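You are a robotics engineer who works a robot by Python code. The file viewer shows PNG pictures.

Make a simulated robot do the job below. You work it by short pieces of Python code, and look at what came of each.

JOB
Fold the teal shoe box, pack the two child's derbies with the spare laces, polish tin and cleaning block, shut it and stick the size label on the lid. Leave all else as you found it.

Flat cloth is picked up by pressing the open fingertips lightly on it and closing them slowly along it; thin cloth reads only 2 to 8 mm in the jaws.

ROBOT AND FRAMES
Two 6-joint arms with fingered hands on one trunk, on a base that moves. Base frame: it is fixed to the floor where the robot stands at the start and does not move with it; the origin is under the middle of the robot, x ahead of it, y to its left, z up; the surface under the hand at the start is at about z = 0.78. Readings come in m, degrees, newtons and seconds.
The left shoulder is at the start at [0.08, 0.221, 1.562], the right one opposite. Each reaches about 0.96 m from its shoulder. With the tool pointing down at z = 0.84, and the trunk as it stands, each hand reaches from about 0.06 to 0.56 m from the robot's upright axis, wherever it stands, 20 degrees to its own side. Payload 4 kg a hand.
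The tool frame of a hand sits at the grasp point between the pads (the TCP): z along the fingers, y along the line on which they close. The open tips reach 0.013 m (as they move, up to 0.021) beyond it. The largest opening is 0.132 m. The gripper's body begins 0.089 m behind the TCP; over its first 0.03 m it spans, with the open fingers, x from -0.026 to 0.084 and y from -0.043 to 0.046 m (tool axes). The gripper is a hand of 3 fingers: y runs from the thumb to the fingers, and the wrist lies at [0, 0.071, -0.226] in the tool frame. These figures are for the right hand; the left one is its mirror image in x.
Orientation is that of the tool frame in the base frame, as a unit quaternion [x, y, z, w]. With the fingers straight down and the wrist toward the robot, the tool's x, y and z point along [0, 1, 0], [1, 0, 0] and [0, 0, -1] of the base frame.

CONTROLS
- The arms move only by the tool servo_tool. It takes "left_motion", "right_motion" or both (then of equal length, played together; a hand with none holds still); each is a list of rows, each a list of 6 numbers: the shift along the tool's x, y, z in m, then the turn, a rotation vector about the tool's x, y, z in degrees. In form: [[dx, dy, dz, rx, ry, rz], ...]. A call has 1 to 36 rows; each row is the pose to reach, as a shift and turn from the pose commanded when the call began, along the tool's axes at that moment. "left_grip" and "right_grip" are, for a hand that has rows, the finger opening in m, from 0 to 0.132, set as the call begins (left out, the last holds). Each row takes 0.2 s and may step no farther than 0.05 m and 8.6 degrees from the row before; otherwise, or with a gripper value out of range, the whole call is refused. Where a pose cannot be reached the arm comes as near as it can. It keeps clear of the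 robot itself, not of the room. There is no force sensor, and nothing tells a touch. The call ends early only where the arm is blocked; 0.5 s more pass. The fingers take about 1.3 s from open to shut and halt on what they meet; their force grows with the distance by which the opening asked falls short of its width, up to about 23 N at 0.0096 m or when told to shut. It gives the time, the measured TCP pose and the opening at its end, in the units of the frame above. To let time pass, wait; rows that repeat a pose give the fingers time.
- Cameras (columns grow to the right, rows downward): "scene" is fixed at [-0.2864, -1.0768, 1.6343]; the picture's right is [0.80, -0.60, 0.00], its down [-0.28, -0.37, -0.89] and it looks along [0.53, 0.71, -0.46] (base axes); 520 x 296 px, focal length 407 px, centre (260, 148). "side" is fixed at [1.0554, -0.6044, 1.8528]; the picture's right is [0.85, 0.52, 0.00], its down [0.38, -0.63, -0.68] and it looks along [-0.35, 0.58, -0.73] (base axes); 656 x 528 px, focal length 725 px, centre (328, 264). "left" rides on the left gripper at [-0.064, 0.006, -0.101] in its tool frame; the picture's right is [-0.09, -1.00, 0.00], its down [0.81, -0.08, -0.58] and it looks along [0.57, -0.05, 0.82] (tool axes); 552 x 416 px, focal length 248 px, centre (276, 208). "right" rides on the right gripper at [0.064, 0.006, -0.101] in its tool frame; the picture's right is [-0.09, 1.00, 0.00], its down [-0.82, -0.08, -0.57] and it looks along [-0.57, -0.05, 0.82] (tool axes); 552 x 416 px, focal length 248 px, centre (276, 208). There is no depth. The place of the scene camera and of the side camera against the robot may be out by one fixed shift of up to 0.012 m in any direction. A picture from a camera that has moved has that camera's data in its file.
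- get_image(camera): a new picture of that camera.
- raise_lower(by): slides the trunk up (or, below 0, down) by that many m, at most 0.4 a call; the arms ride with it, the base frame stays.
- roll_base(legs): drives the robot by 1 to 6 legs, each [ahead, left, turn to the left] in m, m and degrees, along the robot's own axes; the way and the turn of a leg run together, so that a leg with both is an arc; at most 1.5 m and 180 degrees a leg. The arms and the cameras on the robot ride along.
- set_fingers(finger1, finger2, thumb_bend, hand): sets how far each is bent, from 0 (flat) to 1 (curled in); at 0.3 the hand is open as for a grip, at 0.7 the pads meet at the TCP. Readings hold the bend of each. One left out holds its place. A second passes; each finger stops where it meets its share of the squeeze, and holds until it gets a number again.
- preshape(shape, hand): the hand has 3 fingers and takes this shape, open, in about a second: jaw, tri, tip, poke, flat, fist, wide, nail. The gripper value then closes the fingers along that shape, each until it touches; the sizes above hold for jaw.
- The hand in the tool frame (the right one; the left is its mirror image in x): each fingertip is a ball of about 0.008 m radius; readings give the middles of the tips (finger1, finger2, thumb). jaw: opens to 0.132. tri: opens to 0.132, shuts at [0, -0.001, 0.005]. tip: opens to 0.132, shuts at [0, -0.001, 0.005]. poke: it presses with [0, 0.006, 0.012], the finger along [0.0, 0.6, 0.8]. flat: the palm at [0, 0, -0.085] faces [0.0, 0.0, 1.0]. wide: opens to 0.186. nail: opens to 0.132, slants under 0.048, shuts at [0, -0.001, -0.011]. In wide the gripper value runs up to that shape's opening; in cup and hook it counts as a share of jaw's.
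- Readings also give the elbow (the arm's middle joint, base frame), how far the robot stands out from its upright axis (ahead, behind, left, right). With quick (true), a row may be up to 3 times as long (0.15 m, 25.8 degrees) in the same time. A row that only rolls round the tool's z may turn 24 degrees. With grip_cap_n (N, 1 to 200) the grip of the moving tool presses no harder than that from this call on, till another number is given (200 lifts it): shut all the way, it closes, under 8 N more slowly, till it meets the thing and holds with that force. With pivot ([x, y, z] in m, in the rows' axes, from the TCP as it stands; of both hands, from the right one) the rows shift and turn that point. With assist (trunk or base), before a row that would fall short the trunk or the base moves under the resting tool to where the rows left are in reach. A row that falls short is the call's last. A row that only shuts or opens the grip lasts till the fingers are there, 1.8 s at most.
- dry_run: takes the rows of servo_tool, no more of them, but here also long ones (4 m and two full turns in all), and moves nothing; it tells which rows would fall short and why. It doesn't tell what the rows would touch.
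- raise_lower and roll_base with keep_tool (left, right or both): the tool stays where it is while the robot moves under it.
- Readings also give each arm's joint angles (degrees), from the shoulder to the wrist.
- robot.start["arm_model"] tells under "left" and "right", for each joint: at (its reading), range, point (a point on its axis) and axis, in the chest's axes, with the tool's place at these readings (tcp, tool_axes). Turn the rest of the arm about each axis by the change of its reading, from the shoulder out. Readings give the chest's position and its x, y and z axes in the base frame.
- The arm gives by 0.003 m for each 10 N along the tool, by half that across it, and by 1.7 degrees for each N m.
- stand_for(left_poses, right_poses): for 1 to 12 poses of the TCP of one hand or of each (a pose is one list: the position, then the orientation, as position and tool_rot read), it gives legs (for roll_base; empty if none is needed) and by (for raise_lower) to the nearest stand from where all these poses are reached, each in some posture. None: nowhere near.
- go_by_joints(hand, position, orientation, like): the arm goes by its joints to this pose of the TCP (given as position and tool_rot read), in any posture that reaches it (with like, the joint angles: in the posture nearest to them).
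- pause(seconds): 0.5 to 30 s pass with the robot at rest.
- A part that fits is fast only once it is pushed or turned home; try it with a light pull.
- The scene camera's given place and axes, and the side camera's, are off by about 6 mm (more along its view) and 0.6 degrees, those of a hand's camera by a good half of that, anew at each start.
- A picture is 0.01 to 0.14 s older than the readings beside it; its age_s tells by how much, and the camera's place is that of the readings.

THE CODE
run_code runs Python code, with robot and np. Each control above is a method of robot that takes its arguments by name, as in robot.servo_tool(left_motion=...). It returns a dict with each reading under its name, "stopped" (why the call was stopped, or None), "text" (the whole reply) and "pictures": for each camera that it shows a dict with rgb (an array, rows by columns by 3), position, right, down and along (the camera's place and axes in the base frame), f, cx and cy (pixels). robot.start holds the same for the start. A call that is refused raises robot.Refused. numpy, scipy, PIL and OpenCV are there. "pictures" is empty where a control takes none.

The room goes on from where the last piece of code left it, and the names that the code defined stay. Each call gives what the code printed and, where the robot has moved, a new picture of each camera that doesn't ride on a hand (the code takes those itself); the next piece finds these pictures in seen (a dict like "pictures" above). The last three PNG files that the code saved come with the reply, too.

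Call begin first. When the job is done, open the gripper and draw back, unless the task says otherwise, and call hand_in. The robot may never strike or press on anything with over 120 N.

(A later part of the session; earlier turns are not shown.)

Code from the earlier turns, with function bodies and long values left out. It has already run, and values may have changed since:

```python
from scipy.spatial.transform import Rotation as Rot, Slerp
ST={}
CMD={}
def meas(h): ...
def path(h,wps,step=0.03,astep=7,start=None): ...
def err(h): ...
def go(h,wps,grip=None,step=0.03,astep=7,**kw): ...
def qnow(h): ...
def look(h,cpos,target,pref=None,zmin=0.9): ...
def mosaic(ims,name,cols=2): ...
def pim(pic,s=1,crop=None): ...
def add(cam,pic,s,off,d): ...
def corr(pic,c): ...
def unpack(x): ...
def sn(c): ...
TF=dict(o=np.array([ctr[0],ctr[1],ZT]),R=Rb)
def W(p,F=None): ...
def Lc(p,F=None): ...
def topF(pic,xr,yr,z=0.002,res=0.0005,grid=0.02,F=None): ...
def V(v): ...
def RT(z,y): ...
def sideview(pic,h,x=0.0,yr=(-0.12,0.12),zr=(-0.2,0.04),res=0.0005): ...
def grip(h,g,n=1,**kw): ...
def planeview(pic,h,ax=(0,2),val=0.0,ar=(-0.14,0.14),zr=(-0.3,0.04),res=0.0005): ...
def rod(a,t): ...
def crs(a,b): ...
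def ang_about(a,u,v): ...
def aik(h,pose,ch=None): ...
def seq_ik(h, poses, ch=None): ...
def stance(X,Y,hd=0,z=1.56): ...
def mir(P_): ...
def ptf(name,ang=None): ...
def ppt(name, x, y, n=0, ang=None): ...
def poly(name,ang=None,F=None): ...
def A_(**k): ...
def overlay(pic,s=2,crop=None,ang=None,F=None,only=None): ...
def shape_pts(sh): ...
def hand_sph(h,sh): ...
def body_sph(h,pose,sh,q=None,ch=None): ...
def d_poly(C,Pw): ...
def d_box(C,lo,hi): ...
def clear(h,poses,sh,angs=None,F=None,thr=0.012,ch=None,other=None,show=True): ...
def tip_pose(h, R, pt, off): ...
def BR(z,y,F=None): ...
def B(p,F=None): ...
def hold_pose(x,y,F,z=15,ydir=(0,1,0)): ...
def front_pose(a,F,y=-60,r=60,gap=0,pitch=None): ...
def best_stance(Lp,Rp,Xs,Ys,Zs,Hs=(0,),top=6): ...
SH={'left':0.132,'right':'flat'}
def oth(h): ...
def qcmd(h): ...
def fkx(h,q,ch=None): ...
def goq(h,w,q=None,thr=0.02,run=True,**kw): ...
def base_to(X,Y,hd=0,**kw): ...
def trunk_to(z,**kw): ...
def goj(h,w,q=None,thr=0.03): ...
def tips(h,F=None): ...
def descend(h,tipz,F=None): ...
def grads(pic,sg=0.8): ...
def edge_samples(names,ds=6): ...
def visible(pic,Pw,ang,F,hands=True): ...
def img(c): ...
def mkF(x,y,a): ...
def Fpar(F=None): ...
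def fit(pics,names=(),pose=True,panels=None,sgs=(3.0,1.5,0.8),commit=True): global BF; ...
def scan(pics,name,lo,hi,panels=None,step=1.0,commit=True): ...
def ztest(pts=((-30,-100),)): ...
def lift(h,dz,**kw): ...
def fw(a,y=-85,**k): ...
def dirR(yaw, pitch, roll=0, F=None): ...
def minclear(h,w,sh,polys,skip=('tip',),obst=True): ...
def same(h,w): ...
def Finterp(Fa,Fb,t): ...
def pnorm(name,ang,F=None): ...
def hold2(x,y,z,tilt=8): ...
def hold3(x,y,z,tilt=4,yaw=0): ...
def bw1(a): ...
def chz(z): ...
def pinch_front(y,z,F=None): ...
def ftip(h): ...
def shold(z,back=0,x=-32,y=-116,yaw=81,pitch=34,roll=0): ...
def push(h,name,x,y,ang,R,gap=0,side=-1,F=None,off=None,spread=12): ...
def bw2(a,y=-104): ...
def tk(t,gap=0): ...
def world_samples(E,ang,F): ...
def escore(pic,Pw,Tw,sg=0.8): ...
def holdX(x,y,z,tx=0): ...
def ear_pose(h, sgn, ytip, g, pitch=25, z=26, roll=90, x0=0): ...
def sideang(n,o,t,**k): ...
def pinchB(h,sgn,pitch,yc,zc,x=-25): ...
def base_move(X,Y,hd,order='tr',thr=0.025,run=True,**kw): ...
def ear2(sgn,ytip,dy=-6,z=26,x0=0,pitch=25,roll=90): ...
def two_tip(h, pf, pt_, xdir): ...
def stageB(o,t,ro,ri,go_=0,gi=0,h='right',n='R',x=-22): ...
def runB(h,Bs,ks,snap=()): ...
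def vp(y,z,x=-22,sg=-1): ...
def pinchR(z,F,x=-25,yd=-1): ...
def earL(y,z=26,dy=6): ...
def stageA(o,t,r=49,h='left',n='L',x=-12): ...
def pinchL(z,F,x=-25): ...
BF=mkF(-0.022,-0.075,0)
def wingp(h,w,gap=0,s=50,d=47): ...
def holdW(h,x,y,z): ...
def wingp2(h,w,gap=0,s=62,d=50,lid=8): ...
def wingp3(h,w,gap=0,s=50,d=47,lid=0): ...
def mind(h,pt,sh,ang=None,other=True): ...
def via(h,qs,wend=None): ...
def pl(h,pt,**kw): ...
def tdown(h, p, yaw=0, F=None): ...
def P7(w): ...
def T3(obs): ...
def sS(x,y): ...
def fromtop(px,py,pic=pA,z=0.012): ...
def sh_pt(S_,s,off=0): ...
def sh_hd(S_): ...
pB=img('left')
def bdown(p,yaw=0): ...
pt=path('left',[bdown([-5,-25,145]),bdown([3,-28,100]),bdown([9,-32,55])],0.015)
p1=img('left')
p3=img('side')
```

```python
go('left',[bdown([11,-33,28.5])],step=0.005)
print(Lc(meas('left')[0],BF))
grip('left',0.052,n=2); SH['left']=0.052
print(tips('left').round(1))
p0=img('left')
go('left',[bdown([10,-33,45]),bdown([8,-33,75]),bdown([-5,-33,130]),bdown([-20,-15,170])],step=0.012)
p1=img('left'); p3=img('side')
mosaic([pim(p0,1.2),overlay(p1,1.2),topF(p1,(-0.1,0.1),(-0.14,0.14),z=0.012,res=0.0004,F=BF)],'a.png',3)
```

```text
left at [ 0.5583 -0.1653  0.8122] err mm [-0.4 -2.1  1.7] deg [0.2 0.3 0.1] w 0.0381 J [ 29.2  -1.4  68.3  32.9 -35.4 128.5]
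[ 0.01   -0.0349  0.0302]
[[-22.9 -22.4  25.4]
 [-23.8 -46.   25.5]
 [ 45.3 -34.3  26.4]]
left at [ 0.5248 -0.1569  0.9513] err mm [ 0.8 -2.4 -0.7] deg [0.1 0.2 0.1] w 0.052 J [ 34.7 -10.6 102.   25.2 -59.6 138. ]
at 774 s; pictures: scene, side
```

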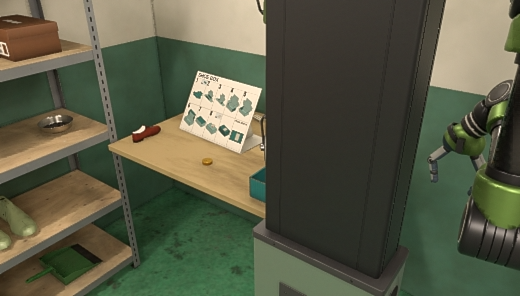

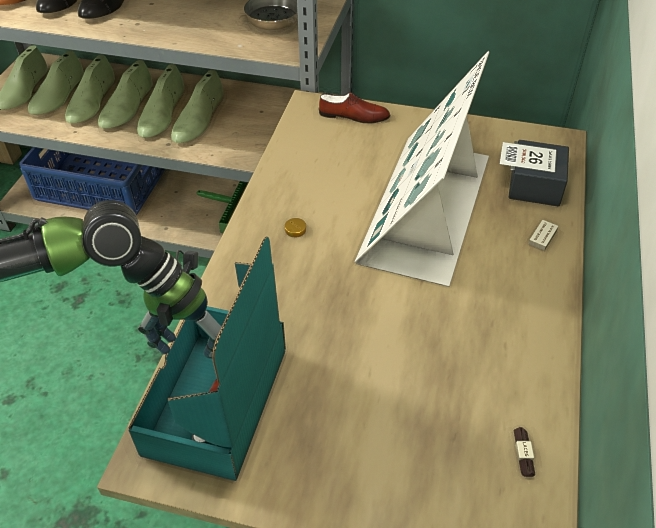

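```python
NP=[0]
def show(ims,cols=2):
    NP[0]+=1; mosaic(ims,f'v{NP[0]}.png',cols)
show([pim(p0,1.2),overlay(p1,1.2)]); show([overlay(p3,3,(100,220,320,500)),topF(p1,(-0.1,0.1),(-0.14,0.14),z=0.012,res=0.0004,F=BF)])
```

```text
at 774 s; pictures: v1.png, v2.png
```

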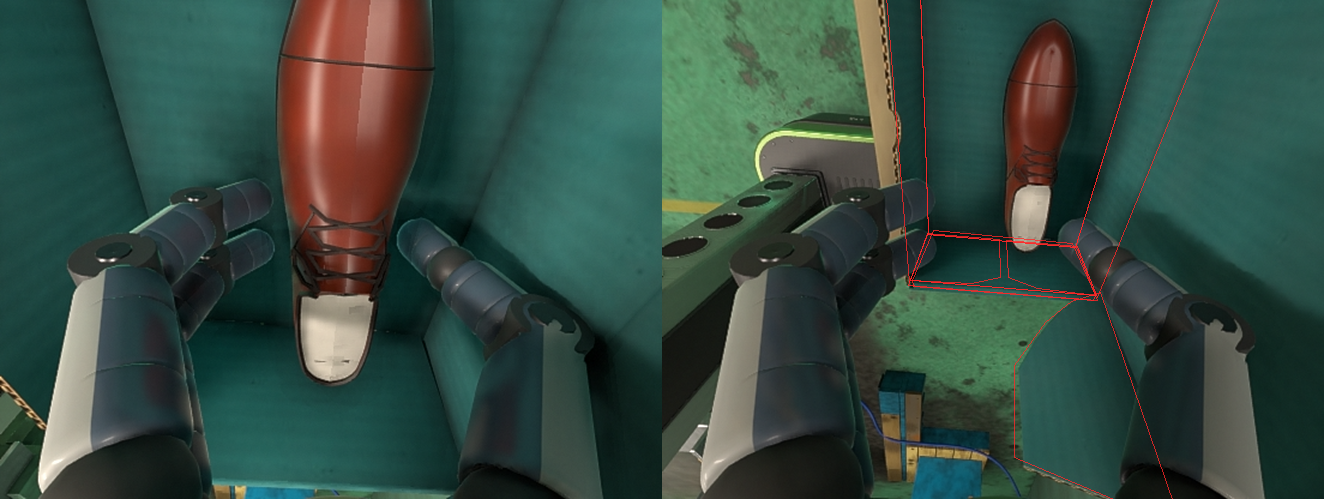

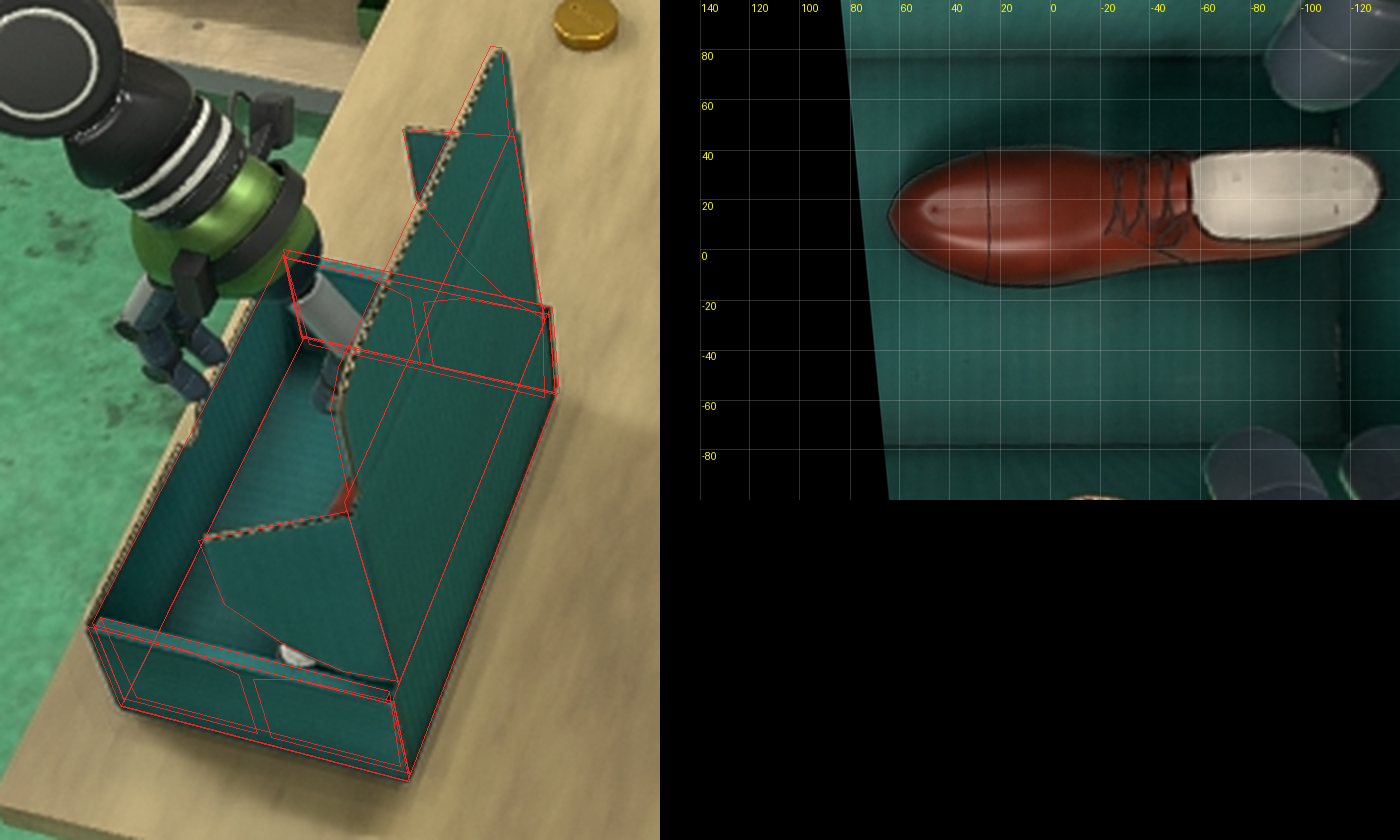

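```python
fit([p3],('lid',),sgs=(1.5,0.8))
go('left',[bdown([-95,20,215],-20)],step=0.02)
def sideR(x,y,z,tilt=14,yaw=0):
    # right hand, thumb to +Y, leaning to the front; (x,y,z) = midpoint of the tips
    t=np.radians(tilt); R=BR([np.sin(t),0,-np.cos(t)],[0,-1,0])
    R=BF['R']*Rot.from_euler('z',yaw,degrees=True)*BF['R'].inv()*R
    return tip_pose('right',R,B([x,y,z]),np.array([0,0,0.0045]))
ps=[sideR(-60,-33,150),sideR(-36,-33,95),sideR(-34,-33,17),sideR(13,-33,17)]
o=best_stance(None,ps,(-0.52,-0.46,-0.40),(-0.15,-0.08,0,0.08),(1.5,1.55,1.585),top=6)
ch=stance(*o[0][3:5],0,o[0][5])
clear('right',path('right',ps[1:],0.01,start=ps[0]),0.08,thr=0.02,ch=ch)
```

```text
pose [-18.2957 -77.8571  -0.9049] {'lid': np.float64(2.0)}
left at [ 0.443  -0.1447  0.999 ] err mm [-0.  -1.6  2. ] deg [ 0.5 -0.3  0.1] w 0.052 J [ 51.9 -12.7 111.5  38.1 -85.2 108.8]
[38.3   99.    38.3   -0.52   0.     1.585  0.   ]
[36.2  99.   36.2  -0.52 -0.08  1.55  0.  ]
[35.5  99.   35.5  -0.52 -0.15  1.55  0.  ]
[35.2   99.    35.2   -0.46  -0.08   1.585  0.   ]
[33.7   99.    33.7   -0.52   0.08   1.585  0.   ]
[33.5  99.   33.5  -0.46 -0.15  1.55  0.  ]
right near: wR-wrist -4@19, lid-cam 3@19, base-f2tip 3@14, table-f2tip 5@14, front-f2 7@14, base-thtip 7@14, base-f1tip 9@14, table-thtip 9@14, base-f2 10@14, table-f1tip 11@14, table-f2 12@14, base-th 16@14, base-f1 16@14, table-th 18@14, table-f1 18@14, inR-f1 18@18, inR-f2 18@18, front-th 18@14
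at 776 s; pictures: scene, side
```

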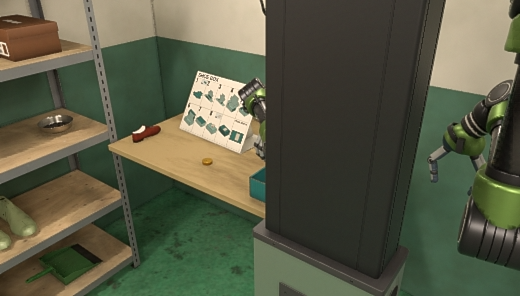

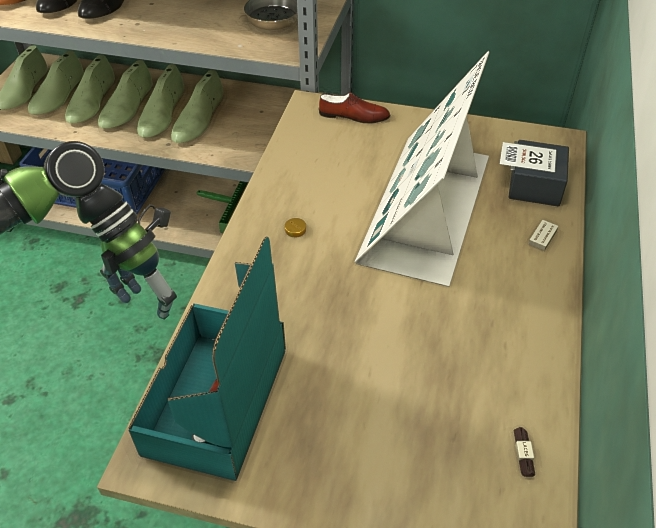

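```python
base_move(-0.50,-0.06,0)
ps=[sideR(-62,-30,150,10),sideR(-38,-30,100,10),sideR(-34,-30,19,12),sideR(12,-30,20,25)]
clear('right',path('right',ps[1:],0.01,start=ps[0]),0.08,thr=0.02)
print(seq_ik('right',ps)[0])
grip('right',0.08); SH['right']=0.08
pt=path('right',ps[:3],0.015); print(mind('right',pt[:-8],0.08))
pl('right',pt)
print(tips('right').round(1))
p1=img('right'); p3=img('side')
show([overlay(p1,1.5),overlay(p3,2.5,(30,200,350,500))])
```

```text
base [-0.4961 -0.0591  0.8008] [0.0752, -0.2606, 16.7]
right near: base-f2tip 4@19, table-f2tip 6@19, base-thtip 9@14, front-f2 9@14, base-f1tip 11@14, base-f2 11@19, table-thtip 11@14, table-f1tip 13@14, table-f2 13@19, base-f1 18@14, base-th 18@14, front-palm 19@19, table-f1 20@14, table-th 20@14
29.96073992648209
(np.float64(0.034380939330782546), ('front', 'f2tip'))
right at [ 0.5149 -0.1728  0.8058] err mm [0.3 1.6 0.4] deg [-0.2 -0.1 -0.2] w 0.0797 J [-18.3   0.4  63.9  46.9 -49.4  77.8]
[[-21.  -76.8  21.7]
 [-45.5 -76.2  16.9]
 [-32.8  20.9  19.3]]
at 785 s; pictures: scene, side, v3.png
```

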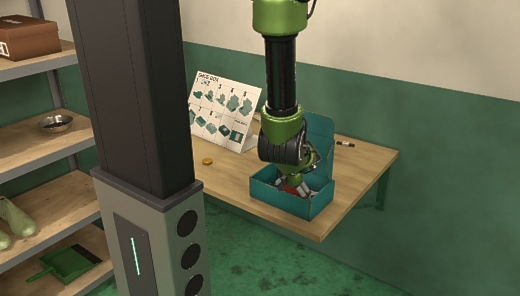

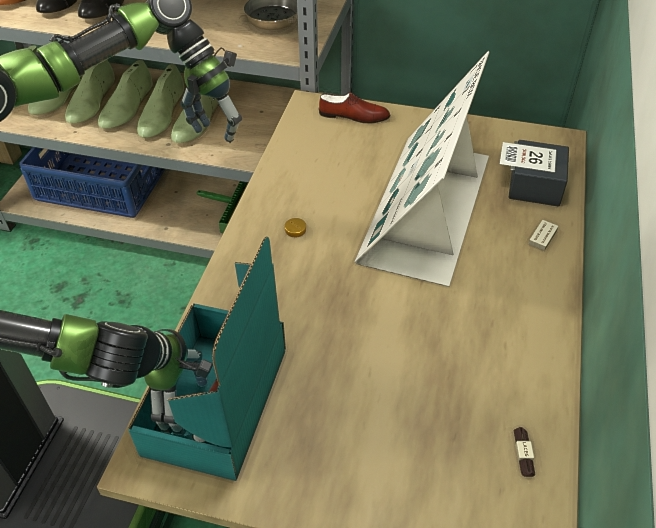

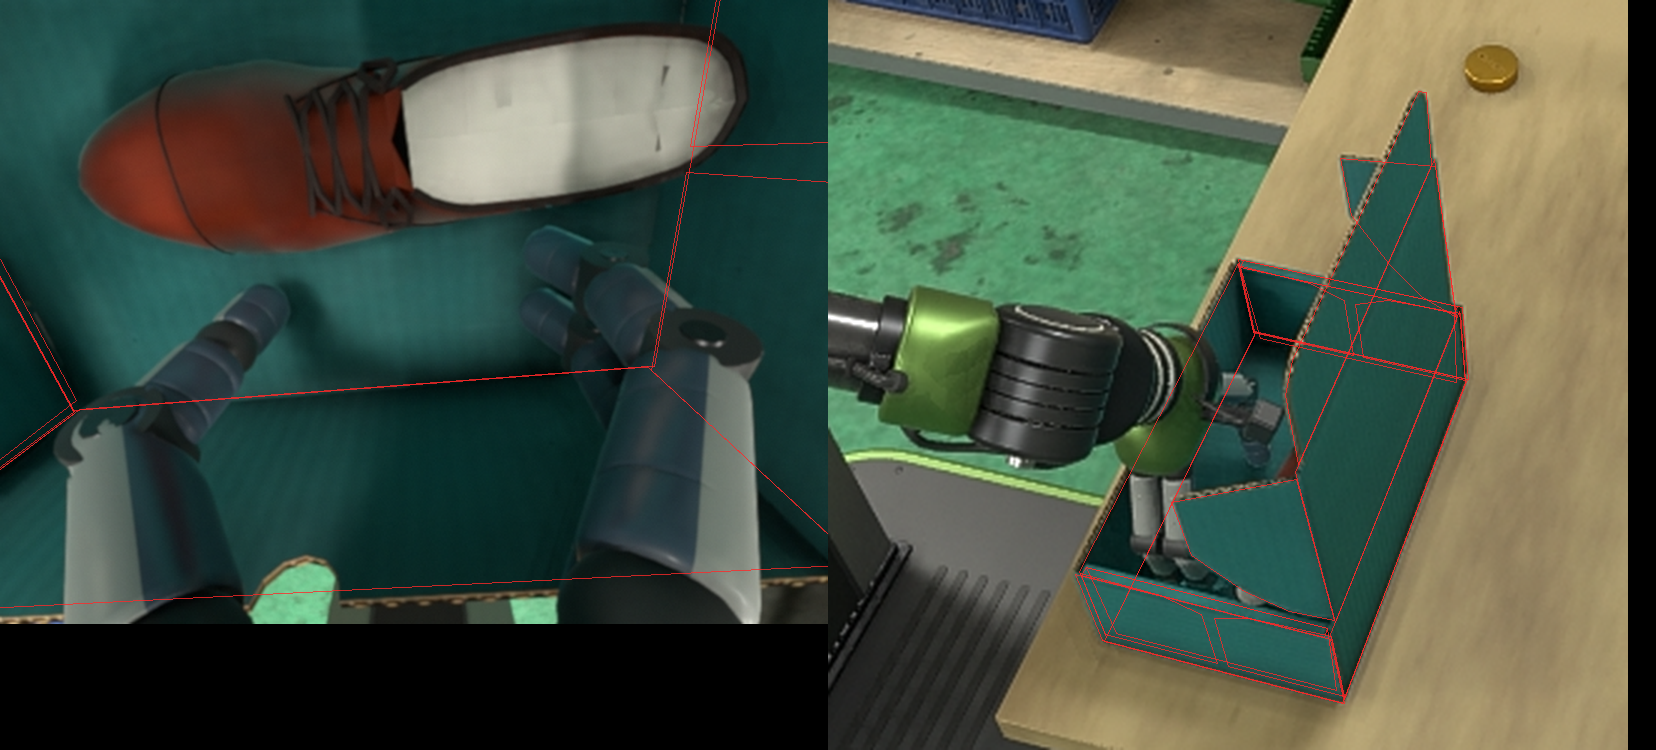

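```python
pl('right',path('right',[sideR(-30,-33,15,12),sideR(-5,-33,15.5,20)],0.004))
print(tips('right').round(1))
p1=img('right'); p3=img('side')
show([overlay(p1,1.5),overlay(p3,2.5,(30,200,350,500))])
```

```text
right at [ 0.5405 -0.1684  0.8015] err mm [-2.2  1.  -0.2] deg [-0.2  0.2 -0.4] w 0.08 J [-18.2   1.1  60.8  51.  -42.2  68.6]
[[  4.8 -79.7  19.2]
 [-18.8 -79.1  11.2]
 [ -6.2  18.   15.2]]
at 787 s; pictures: scene, side, v4.png
```

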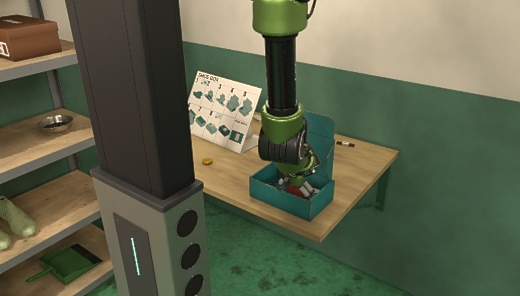

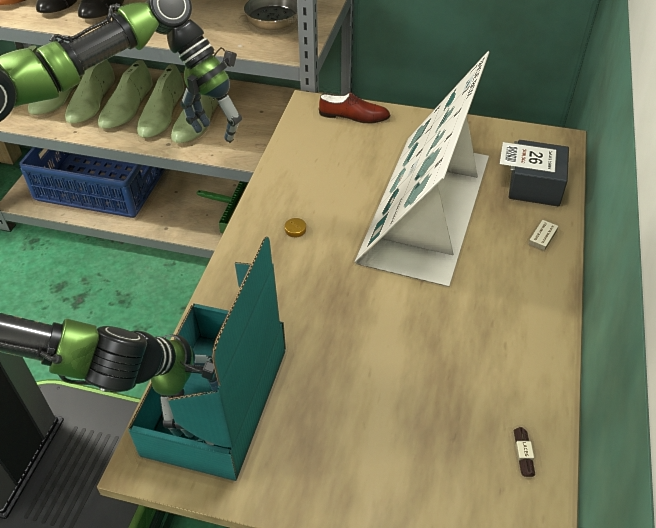

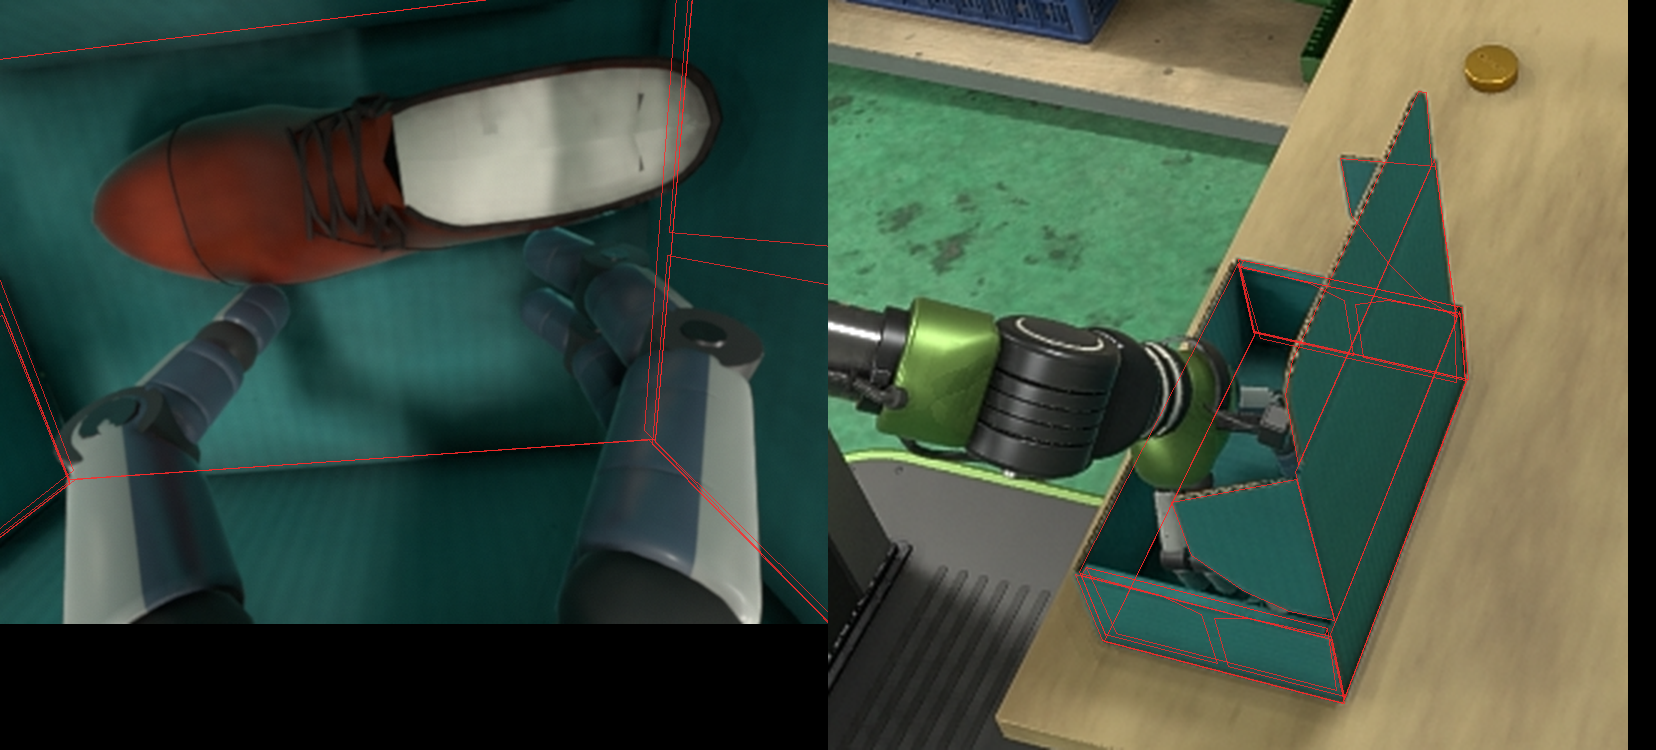

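```python
pl('right',path('right',[sideR(17.5,-33,16.5,25,2)],0.004))
print(tips('right').round(1))
p0=img('right')
pl('right',path('right',[sideR(0,-33,22,20),sideR(-20,-30,100,12),sideR(-30,-20,150,10)],0.015))
p1=img('right'); p3=img('side')
show([overlay(p0,1.5),overlay(p3,2.5,(30,200,350,500))]); show([topF(p1,(-0.1,0.1),(-0.14,0.14),z=0.012,res=0.0004,F=BF)])
```

```text
right at [ 0.5636 -0.1617  0.8025] err mm [-0.4  1.6 -0.1] deg [ 0.1  0.1 -0.1] w 0.0801 J [-17.1   2.8  57.5  55.9 -40.   58.4]
[[ 30.8 -79.1  21.2]
 [  8.1 -79.4  11. ]
 [ 16.2  18.1  16.7]]
right at [ 0.5142 -0.1621  0.9378] err mm [-1.6  1.6  1.4] deg [ 0.1 -0.1  0. ] w 0.0801 J [-19.4  -5.1  93.5  36.9 -68.5  98.4]
at 792 s; pictures: scene, side, v5.png, v6.png
```

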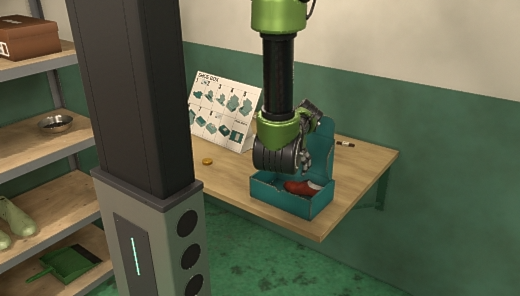

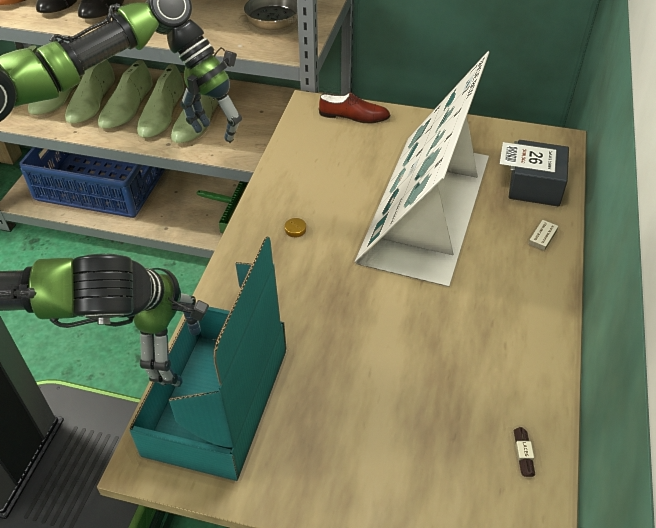

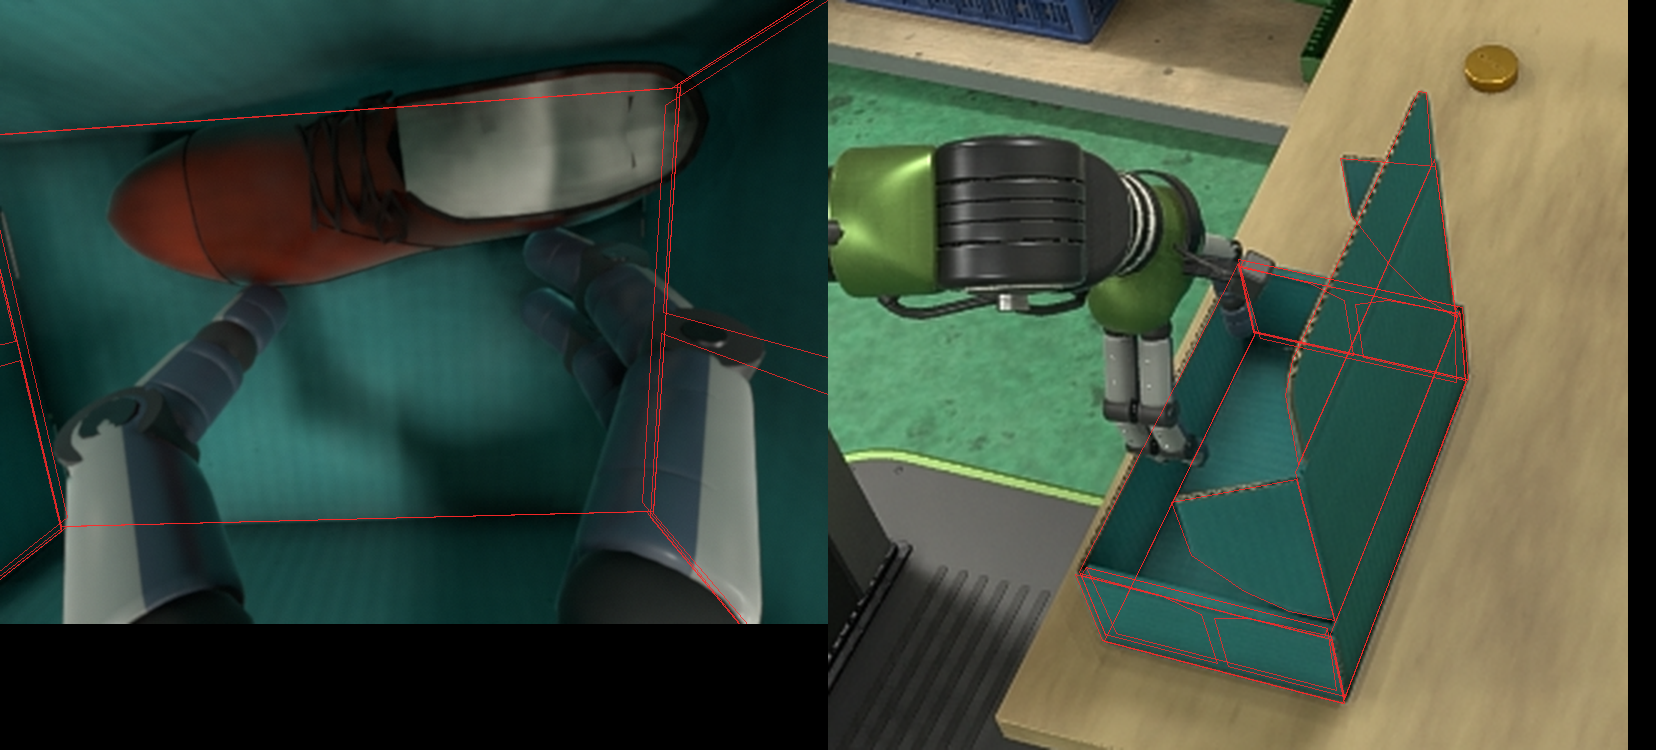

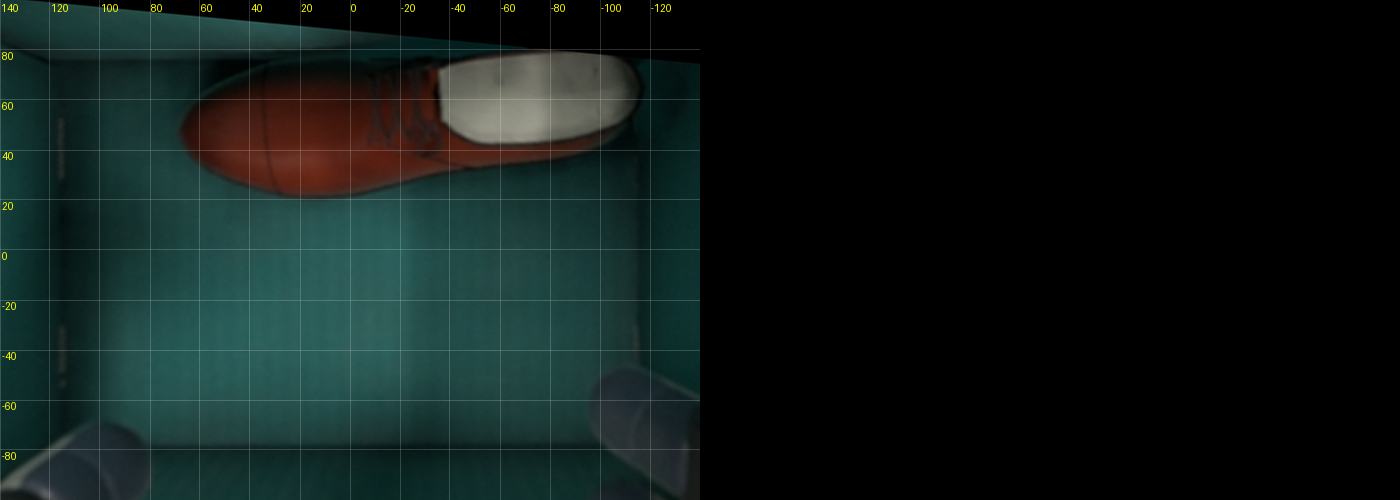

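```python
fit([p3],('lid',),sgs=(1.5,0.8))
go('right',[(B([-130,-60,230]),BR([0,0,-1],[0,-1,0]))],step=0.025)
grip('left',0.07); SH['left']=0.07
wt=tdown('left',[-25,315,120],-20); pt=path('left',[wt],0.025); print(mind('left',pt,0.07),seq_ik('left',pt)[0])
pl('left',pt); robot.pause(seconds=0.5)
p1=img('left'); p3=img('side'); print(Lc(p1['position']))
show([topF(p1,(-0.07,0.04),(0.295,0.405),z=0.014,res=0.0002,grid=0.01,F=TF),topF(p3,(-0.07,0.04),(0.295,0.405),z=0.014,res=0.0002,grid=0.01,F=TF),topF(pB,(-0.07,0.04),(0.295,0.405),z=0.014,res=0.0002,grid=0.01,F=TF)],3)
```

```text
pose [-16.8009 -77.7403  -0.7393] {'lid': np.float64(2.0)}
right at [ 0.4327 -0.2274  1.0115] err mm [-0.6  2.  -0.5] deg [ 0.2 -0.3 -0.2] w 0.0801 J [-15.8 -15.8 116.4  38.  -87.6 109.1]
(np.float64(0.08788865515300665), ('tin', 'f1tip')) 28.598450126859575
left at [0.4193 0.238  0.8995] err mm [ 1.   0.2 -2.5] deg [-0.2  0.2  0.2] w 0.0692 J [ 29.   -0.4  83.1  34.2 -58.7 119.8]
[-0.0071  0.3795  0.2208]
at 797 s; pictures: scene, side, v7.png
```

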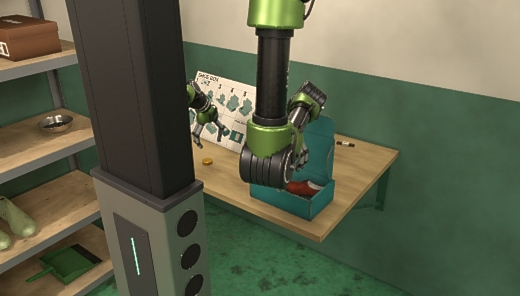

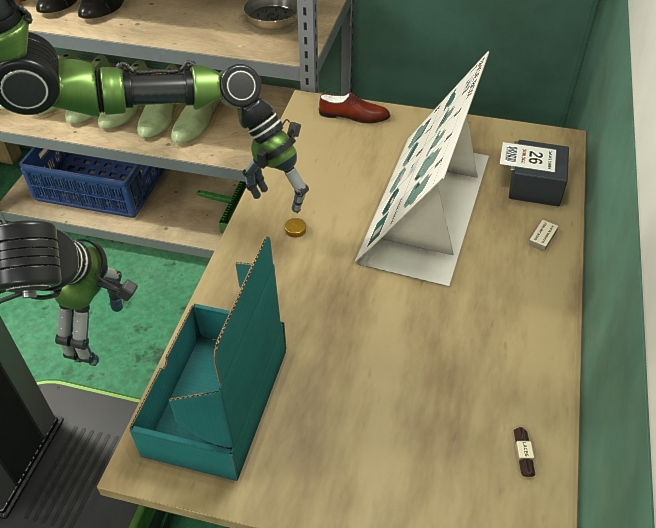

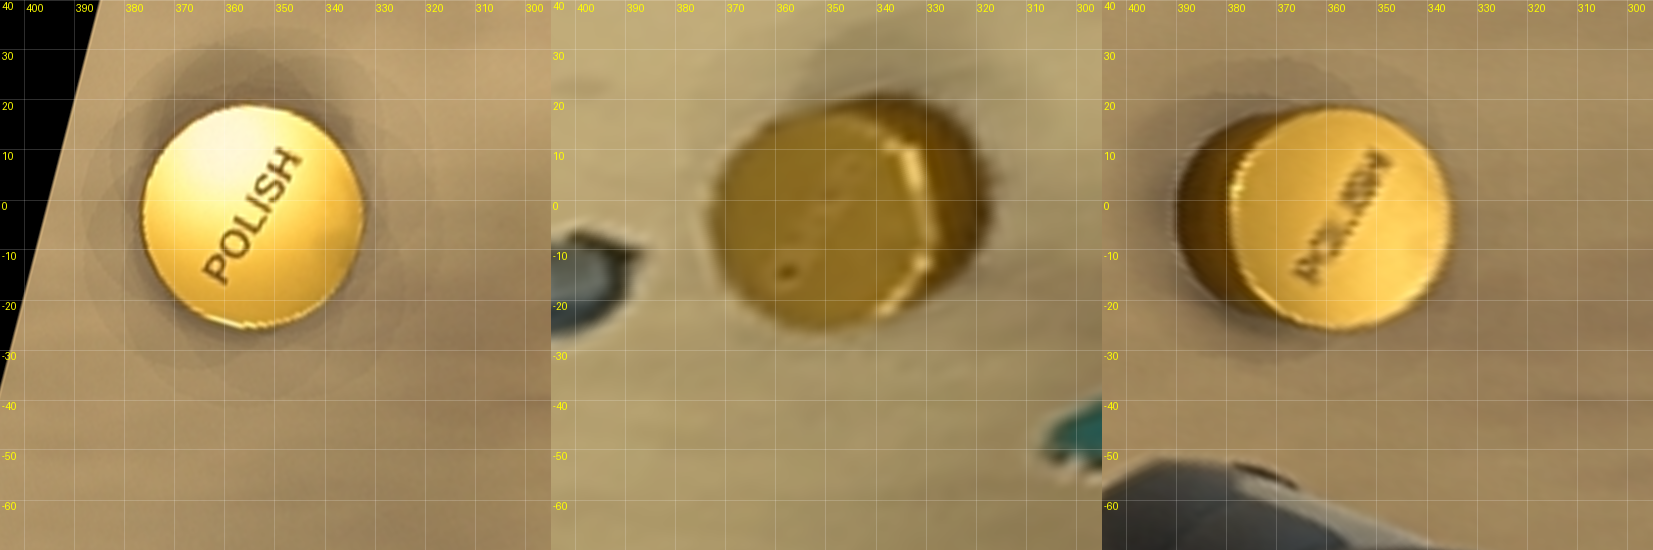

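```python
go('left',[tdown('left',[-3.3,354.3,60],-20),tdown('left',[-3.3,354.3,22],-20)],step=0.012,grip=0.062)
e=err('left')[0]; go('left',[(CMD['left'][0]-[e[0],e[1],0],None)],quiet=True)
descend('left',7.5)
print(tips('left',TF).round(1))
p0=img('left')
grip('left',0.0,grip_cap_n=10); print(ST['left_width'],tips('left',TF).round(1)); gT=Lc(meas('left')[0])*1000; print(gT)
SH['left']=0.044
go('left',[(CMD['left'][0]+[0,0,0.02],None)],step=0.005)
p1=img('left')
go('left',[(CMD['left'][0]+[0,0,0.05],None)],step=0.015)
p2=img('left')
show([pim(p0,1.1),pim(p1,1.1),pim(p2,1.1)],3)
```

```text
left at [0.4271 0.2835 0.8044] err mm [-0.4  1.8  0.4] deg [-0.3  0.   0.2] w 0.0611 J [ 32.6  13.5  48.   46.4 -44.6  98.8]
left at [0.4276 0.2792 0.7944] err mm [-0.4 -0.7  0.3] deg [-0.2  0.2  0.4] w 0.0611 J [ 32.3  14.8  43.9  48.3 -42.5  96.3]
[[-25.2 453.5   7.9]
 [-34.5 431.4   7.5]
 [ 45.3 416.8   7.9]]
[[-36.2 376.    7.9]
 [-45.7 354.    7.5]
 [ 33.9 338.5   7.9]]
0.0397 [[-28.5 373.    7.8]
 [-35.3 349.6   6.7]
 [ 21.3 342.3   8.2]]
[ -4.4963 351.8564  12.6   ]
left at [0.4288 0.2817 0.8143] err mm [0.8 1.8 0.2] deg [-0.1 -0.1  0.2] w 0.0395 J [ 32.3  12.1  51.8  44.6 -46.1 101.6]
left at [0.4261 0.2814 0.8637] err mm [-1.9  1.5 -0.4] deg [-0.1 -0.1  0.2] w 0.0395 J [ 32.5   7.4  67.5  38.6 -54.4 110.8]
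at 805 s; pictures: scene, side, v8.png
```

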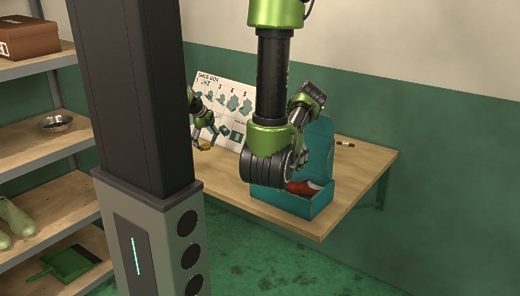

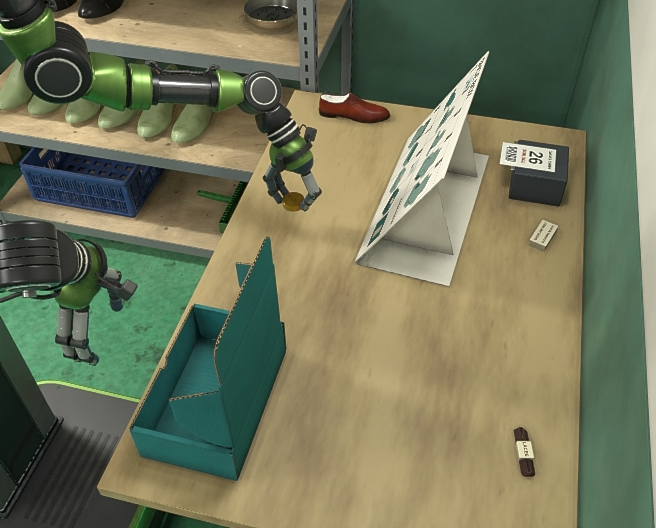

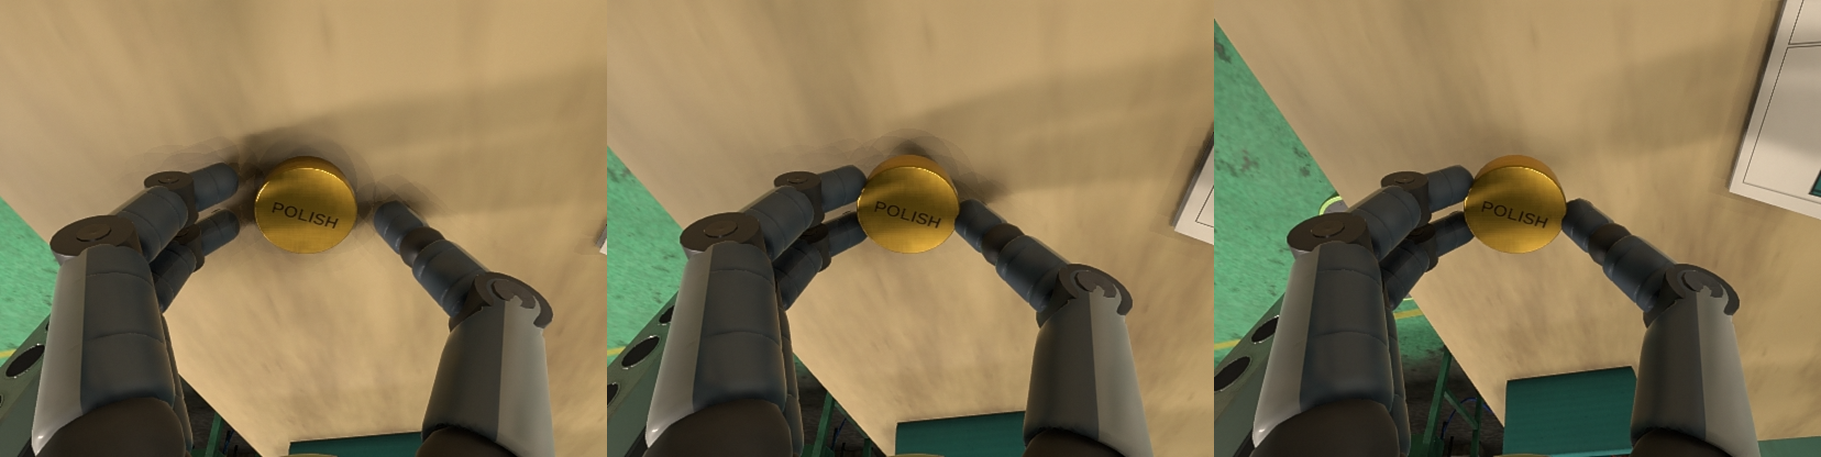

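```python
def leanL(xf,y,zf,lean,g,h='left'):
    # thumb to +X; finger-tip midpoint at (xf,y,zf); leaning to the front by lean
    t=np.radians(lean); R=BR([np.sin(t),0,-np.cos(t)],[-np.cos(t),0,-np.sin(t)])
    return tip_pose(h,R,B([xf,y,zf]),np.array([0,g/2+0.0075,0.005]))
ps=[bdown([-75,80,190]),bdown([-10,80,120]),bdown([8,87,60]),bdown([13,88,15]),leanL(-20,88,11,20,0.054),leanL(5,88,11,20,0.054)]
o=best_stance(ps,None,(-0.5,-0.46,-0.42),(-0.45,-0.4,-0.35,-0.3),(1.55,1.585),top=4)
ch=stance(*o[0][3:5],0,o[0][5])
clear('left',path('left',ps[1:4],0.01,start=ps[0]),0.04,thr=0.012,ch=ch)
clear('left',path('left',ps[4:],0.01,start=ps[3]),0.054,thr=0.012,ch=ch)
go('left',[tdown('left',[-60,340,150],-12),tdown('left',[-105,340,190],-8)],step=0.025)
```

```text
[30.3   30.3   99.    -0.42  -0.45   1.585  0.   ]
[28.2  28.2  99.   -0.46 -0.45  1.55  0.  ]
[26.9   26.9   99.    -0.46  -0.45   1.585  0.   ]
[26.8  26.8  99.   -0.5  -0.45  1.55  0.  ]
left near: wL-cam -8@18, base-f1tip -0@21, base-f2tip -0@21, base-thtip 1@21, table-f1tip 2@21, table-f2tip 2@21, table-thtip 3@21, back-th 5@21, base-f1 6@21, base-f2 6@21, wL-palm 7@21, table-f1 8@21, table-f2 8@21, lid-th 8@18, wL-wrist 9@21, base-th 9@21, inL-f1 10@21, table-th 11@21
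left near: lid-th -3@5, back-th -2@5, base-f1tip -0@0, base-f2tip -0@0, back-thtip 1@5, table-f1tip 2@0, table-f2tip 2@0, base-f1 4@2, base-f2 4@2, table-f1 6@2, table-f2 6@2, base-thtip 9@0, wL-palm 10@0, inL-f1 10@0, table-thtip 11@0
left at [0.3325 0.2405 0.9722] err mm [-2.   2.3  0.2] deg [-0.2  0.1  0.1] w 0.0395 J [ 38.8 -11.7 106.3  30.2 -67.7 128.8]
at 807 s; pictures: scene, side
```

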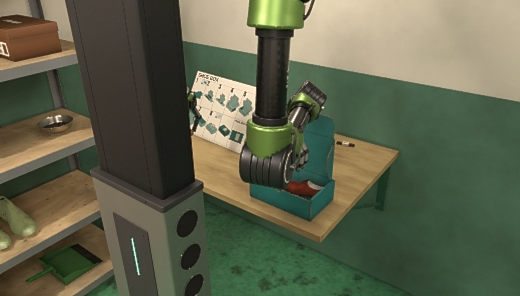

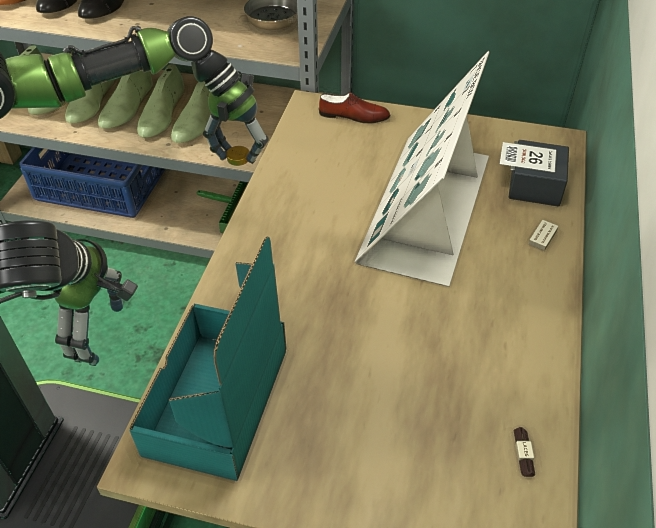

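```python
base_move(-0.45,-0.42,0)
ps=[bdown([-75,80,170]),bdown([-16,84,110]),bdown([-16,88,24])]
pt=path('left',ps,0.015); clear('left',pt,0.04,thr=0.012)
pl('left',pt)
ps2=[bdown([2,88,19]),bdown([2,88,15])]; clear('left',path('left',ps2,0.005),0.04)
clear('left',path('left',[leanL(-32,88,11,25,0.054),leanL(-20,88,11,25,0.054)],0.005,start=ps2[-1]),0.054)
clear('left',[leanL(5,88,11,25,0.035)],0.035)
p1=img('left'); p3=img('side')
show([overlay(p1,1.5),overlay(p3,2.5,(30,200,350,500))])
```

```text
sweep near {('left', 'wL', 'th'): np.float64(0.007), ('left', 'wL', 'thtip'): np.float64(0.02)}
left near: front-f1 2@34, front-f2 2@34, base-f1tip 9@34, base-f2tip 9@34, base-thtip 10@34, inL-f1 10@34, table-f1tip 11@34, table-f2tip 11@34
left bad [11, 12, 13, 14, 15, 16, 17, 18, 19, 20, 21, 22, 23, 24, 25, 26, 27, 28, 29, 30, 31, 32, 33, 34] qmin [-32. -20.  62. -30. -66. 131.] qmax [ 36.   6. 111.  29. -35. 172.] end [-27.   6.  62. -30. -35. 172.]
Traceback (most recent call last):
  File "code152", line 4, in <module>
    pl('left',pt)
    ~~^^^^^^^^^^^
  File "code121", line 6, in pl
    def pl(h,pt,**kw): return play(**{'L' if h=='left' else 'R':pt},**kw)
                              ~~~~^^^^^^^^^^^^^^^^^^^^^^^^^^^^^^^^^^^^^^^
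  File "code5", line 49, in play
    if not ok: check(k,T[k]); raise RuntimeError('path not reachable '+k)
                              ^^^^^^^^^^^^^^^^^^^^^^^^^^^^^^^^^^^^^^^^^^^
RuntimeError: path not reachable left
at 807 s; pictures: none, as the robot has not moved
```

```python
assert base_move(-0.475,-0.42,0)
ps=[bdown([-75,80,170]),bdown([-14,84,110]),bdown([-12,88,24])]
pt=path('left',ps,0.015); clear('left',pt,0.04,thr=0.012)
pl('left',pt)
ps2=[bdown([2,88,19]),bdown([2,88,15])]; clear('left',path('left',ps2,0.005),0.04)
clear('left',path('left',[leanL(-25,88,11,20,0.054),leanL(-15,88,11,25,0.054)],0.005,start=ps2[-1]),0.054)
clear('left',[leanL(5,88,11,25,0.035)],0.035)
p1=img('left'); p3=img('side')
show([overlay(p1,1.5),overlay(p3,2.5,(30,200,350,500))])
```

```text
sweep near {('left', 'wL', 'th'): np.float64(0.024)}
Traceback (most recent call last):
  File "code153", line 1, in <module>
    assert base_move(-0.475,-0.42,0)
           ~~~~~~~~~^^^^^^^^^^^^^^^^
AssertionError
at 807 s; pictures: none, as the robot has not moved
```

```python
assert base_move(-0.485,-0.42,0)
ps=[bdown([-75,80,170]),bdown([-14,84,110]),bdown([-12,88,24])]
pt=path('left',ps,0.015); clear('left',pt,0.04,thr=0.012)
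pl('left',pt)
ps2=[bdown([2,88,19]),bdown([2,88,15])]; clear('left',path('left',ps2,0.005),0.04)
clear('left',path('left',[leanL(-25,88,11,20,0.054),leanL(-15,88,11,25,0.054)],0.005,start=ps2[-1]),0.054)
clear('left',[leanL(5,88,11,25,0.035)],0.035)
p1=img('left'); p3=img('side')
show([overlay(p1,1.5),overlay(p3,2.5,(30,200,350,500))])
```

```text
base [-0.4814 -0.4247  0.8011] [0.2002, -0.6027, 16.7]
left near: front-f1 5@13, front-f2 6@13, base-f1tip 9@14, base-f2tip 9@14, base-thtip 10@14, inL-f1 10@14, wL-cam 11@9, table-f1tip 11@14, table-f2tip 11@14
left at [ 0.5048 -0.0536  0.8059] err mm [-0.2  0.6 -0.1] deg [-0.2 -0.  -0. ] w 0.0395 J [ 35.8   6.3  57.9  39.5 -36.9 117.3]
left near: base-f1tip -0@3, base-f2tip -0@3, base-thtip 1@3, table-f1tip 2@3, table-f2tip 2@3, table-thtip 3@3, base-f1 6@3, base-f2 6@3, table-f1 8@3, table-f2 8@3, wL-palm 9@2, base-th 9@3, wL-cam 10@2, inL-f1 10@0, front-f1 11@0, front-f2 11@0, table-th 11@3
left near: base-f1tip -0@0, base-f2tip -0@0, table-f1tip 2@0, table-f2tip 2@0, base-f1 4@4, base-f2 4@4, table-f1 6@4, table-f2 6@4, front-f1 8@2, front-f2 8@2, base-thtip 9@0, inL-f1 10@3, table-thtip 11@0, wL-palm 12@0
left near: base-f1tip 1@0, base-f2tip 1@0, table-f1tip 3@0, table-f2tip 3@0, base-f1 3@0, base-f2 3@0, table-f1 5@0, table-f2 5@0, inL-f1 10@0
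at 813 s; pictures: scene, side, v9.png
```

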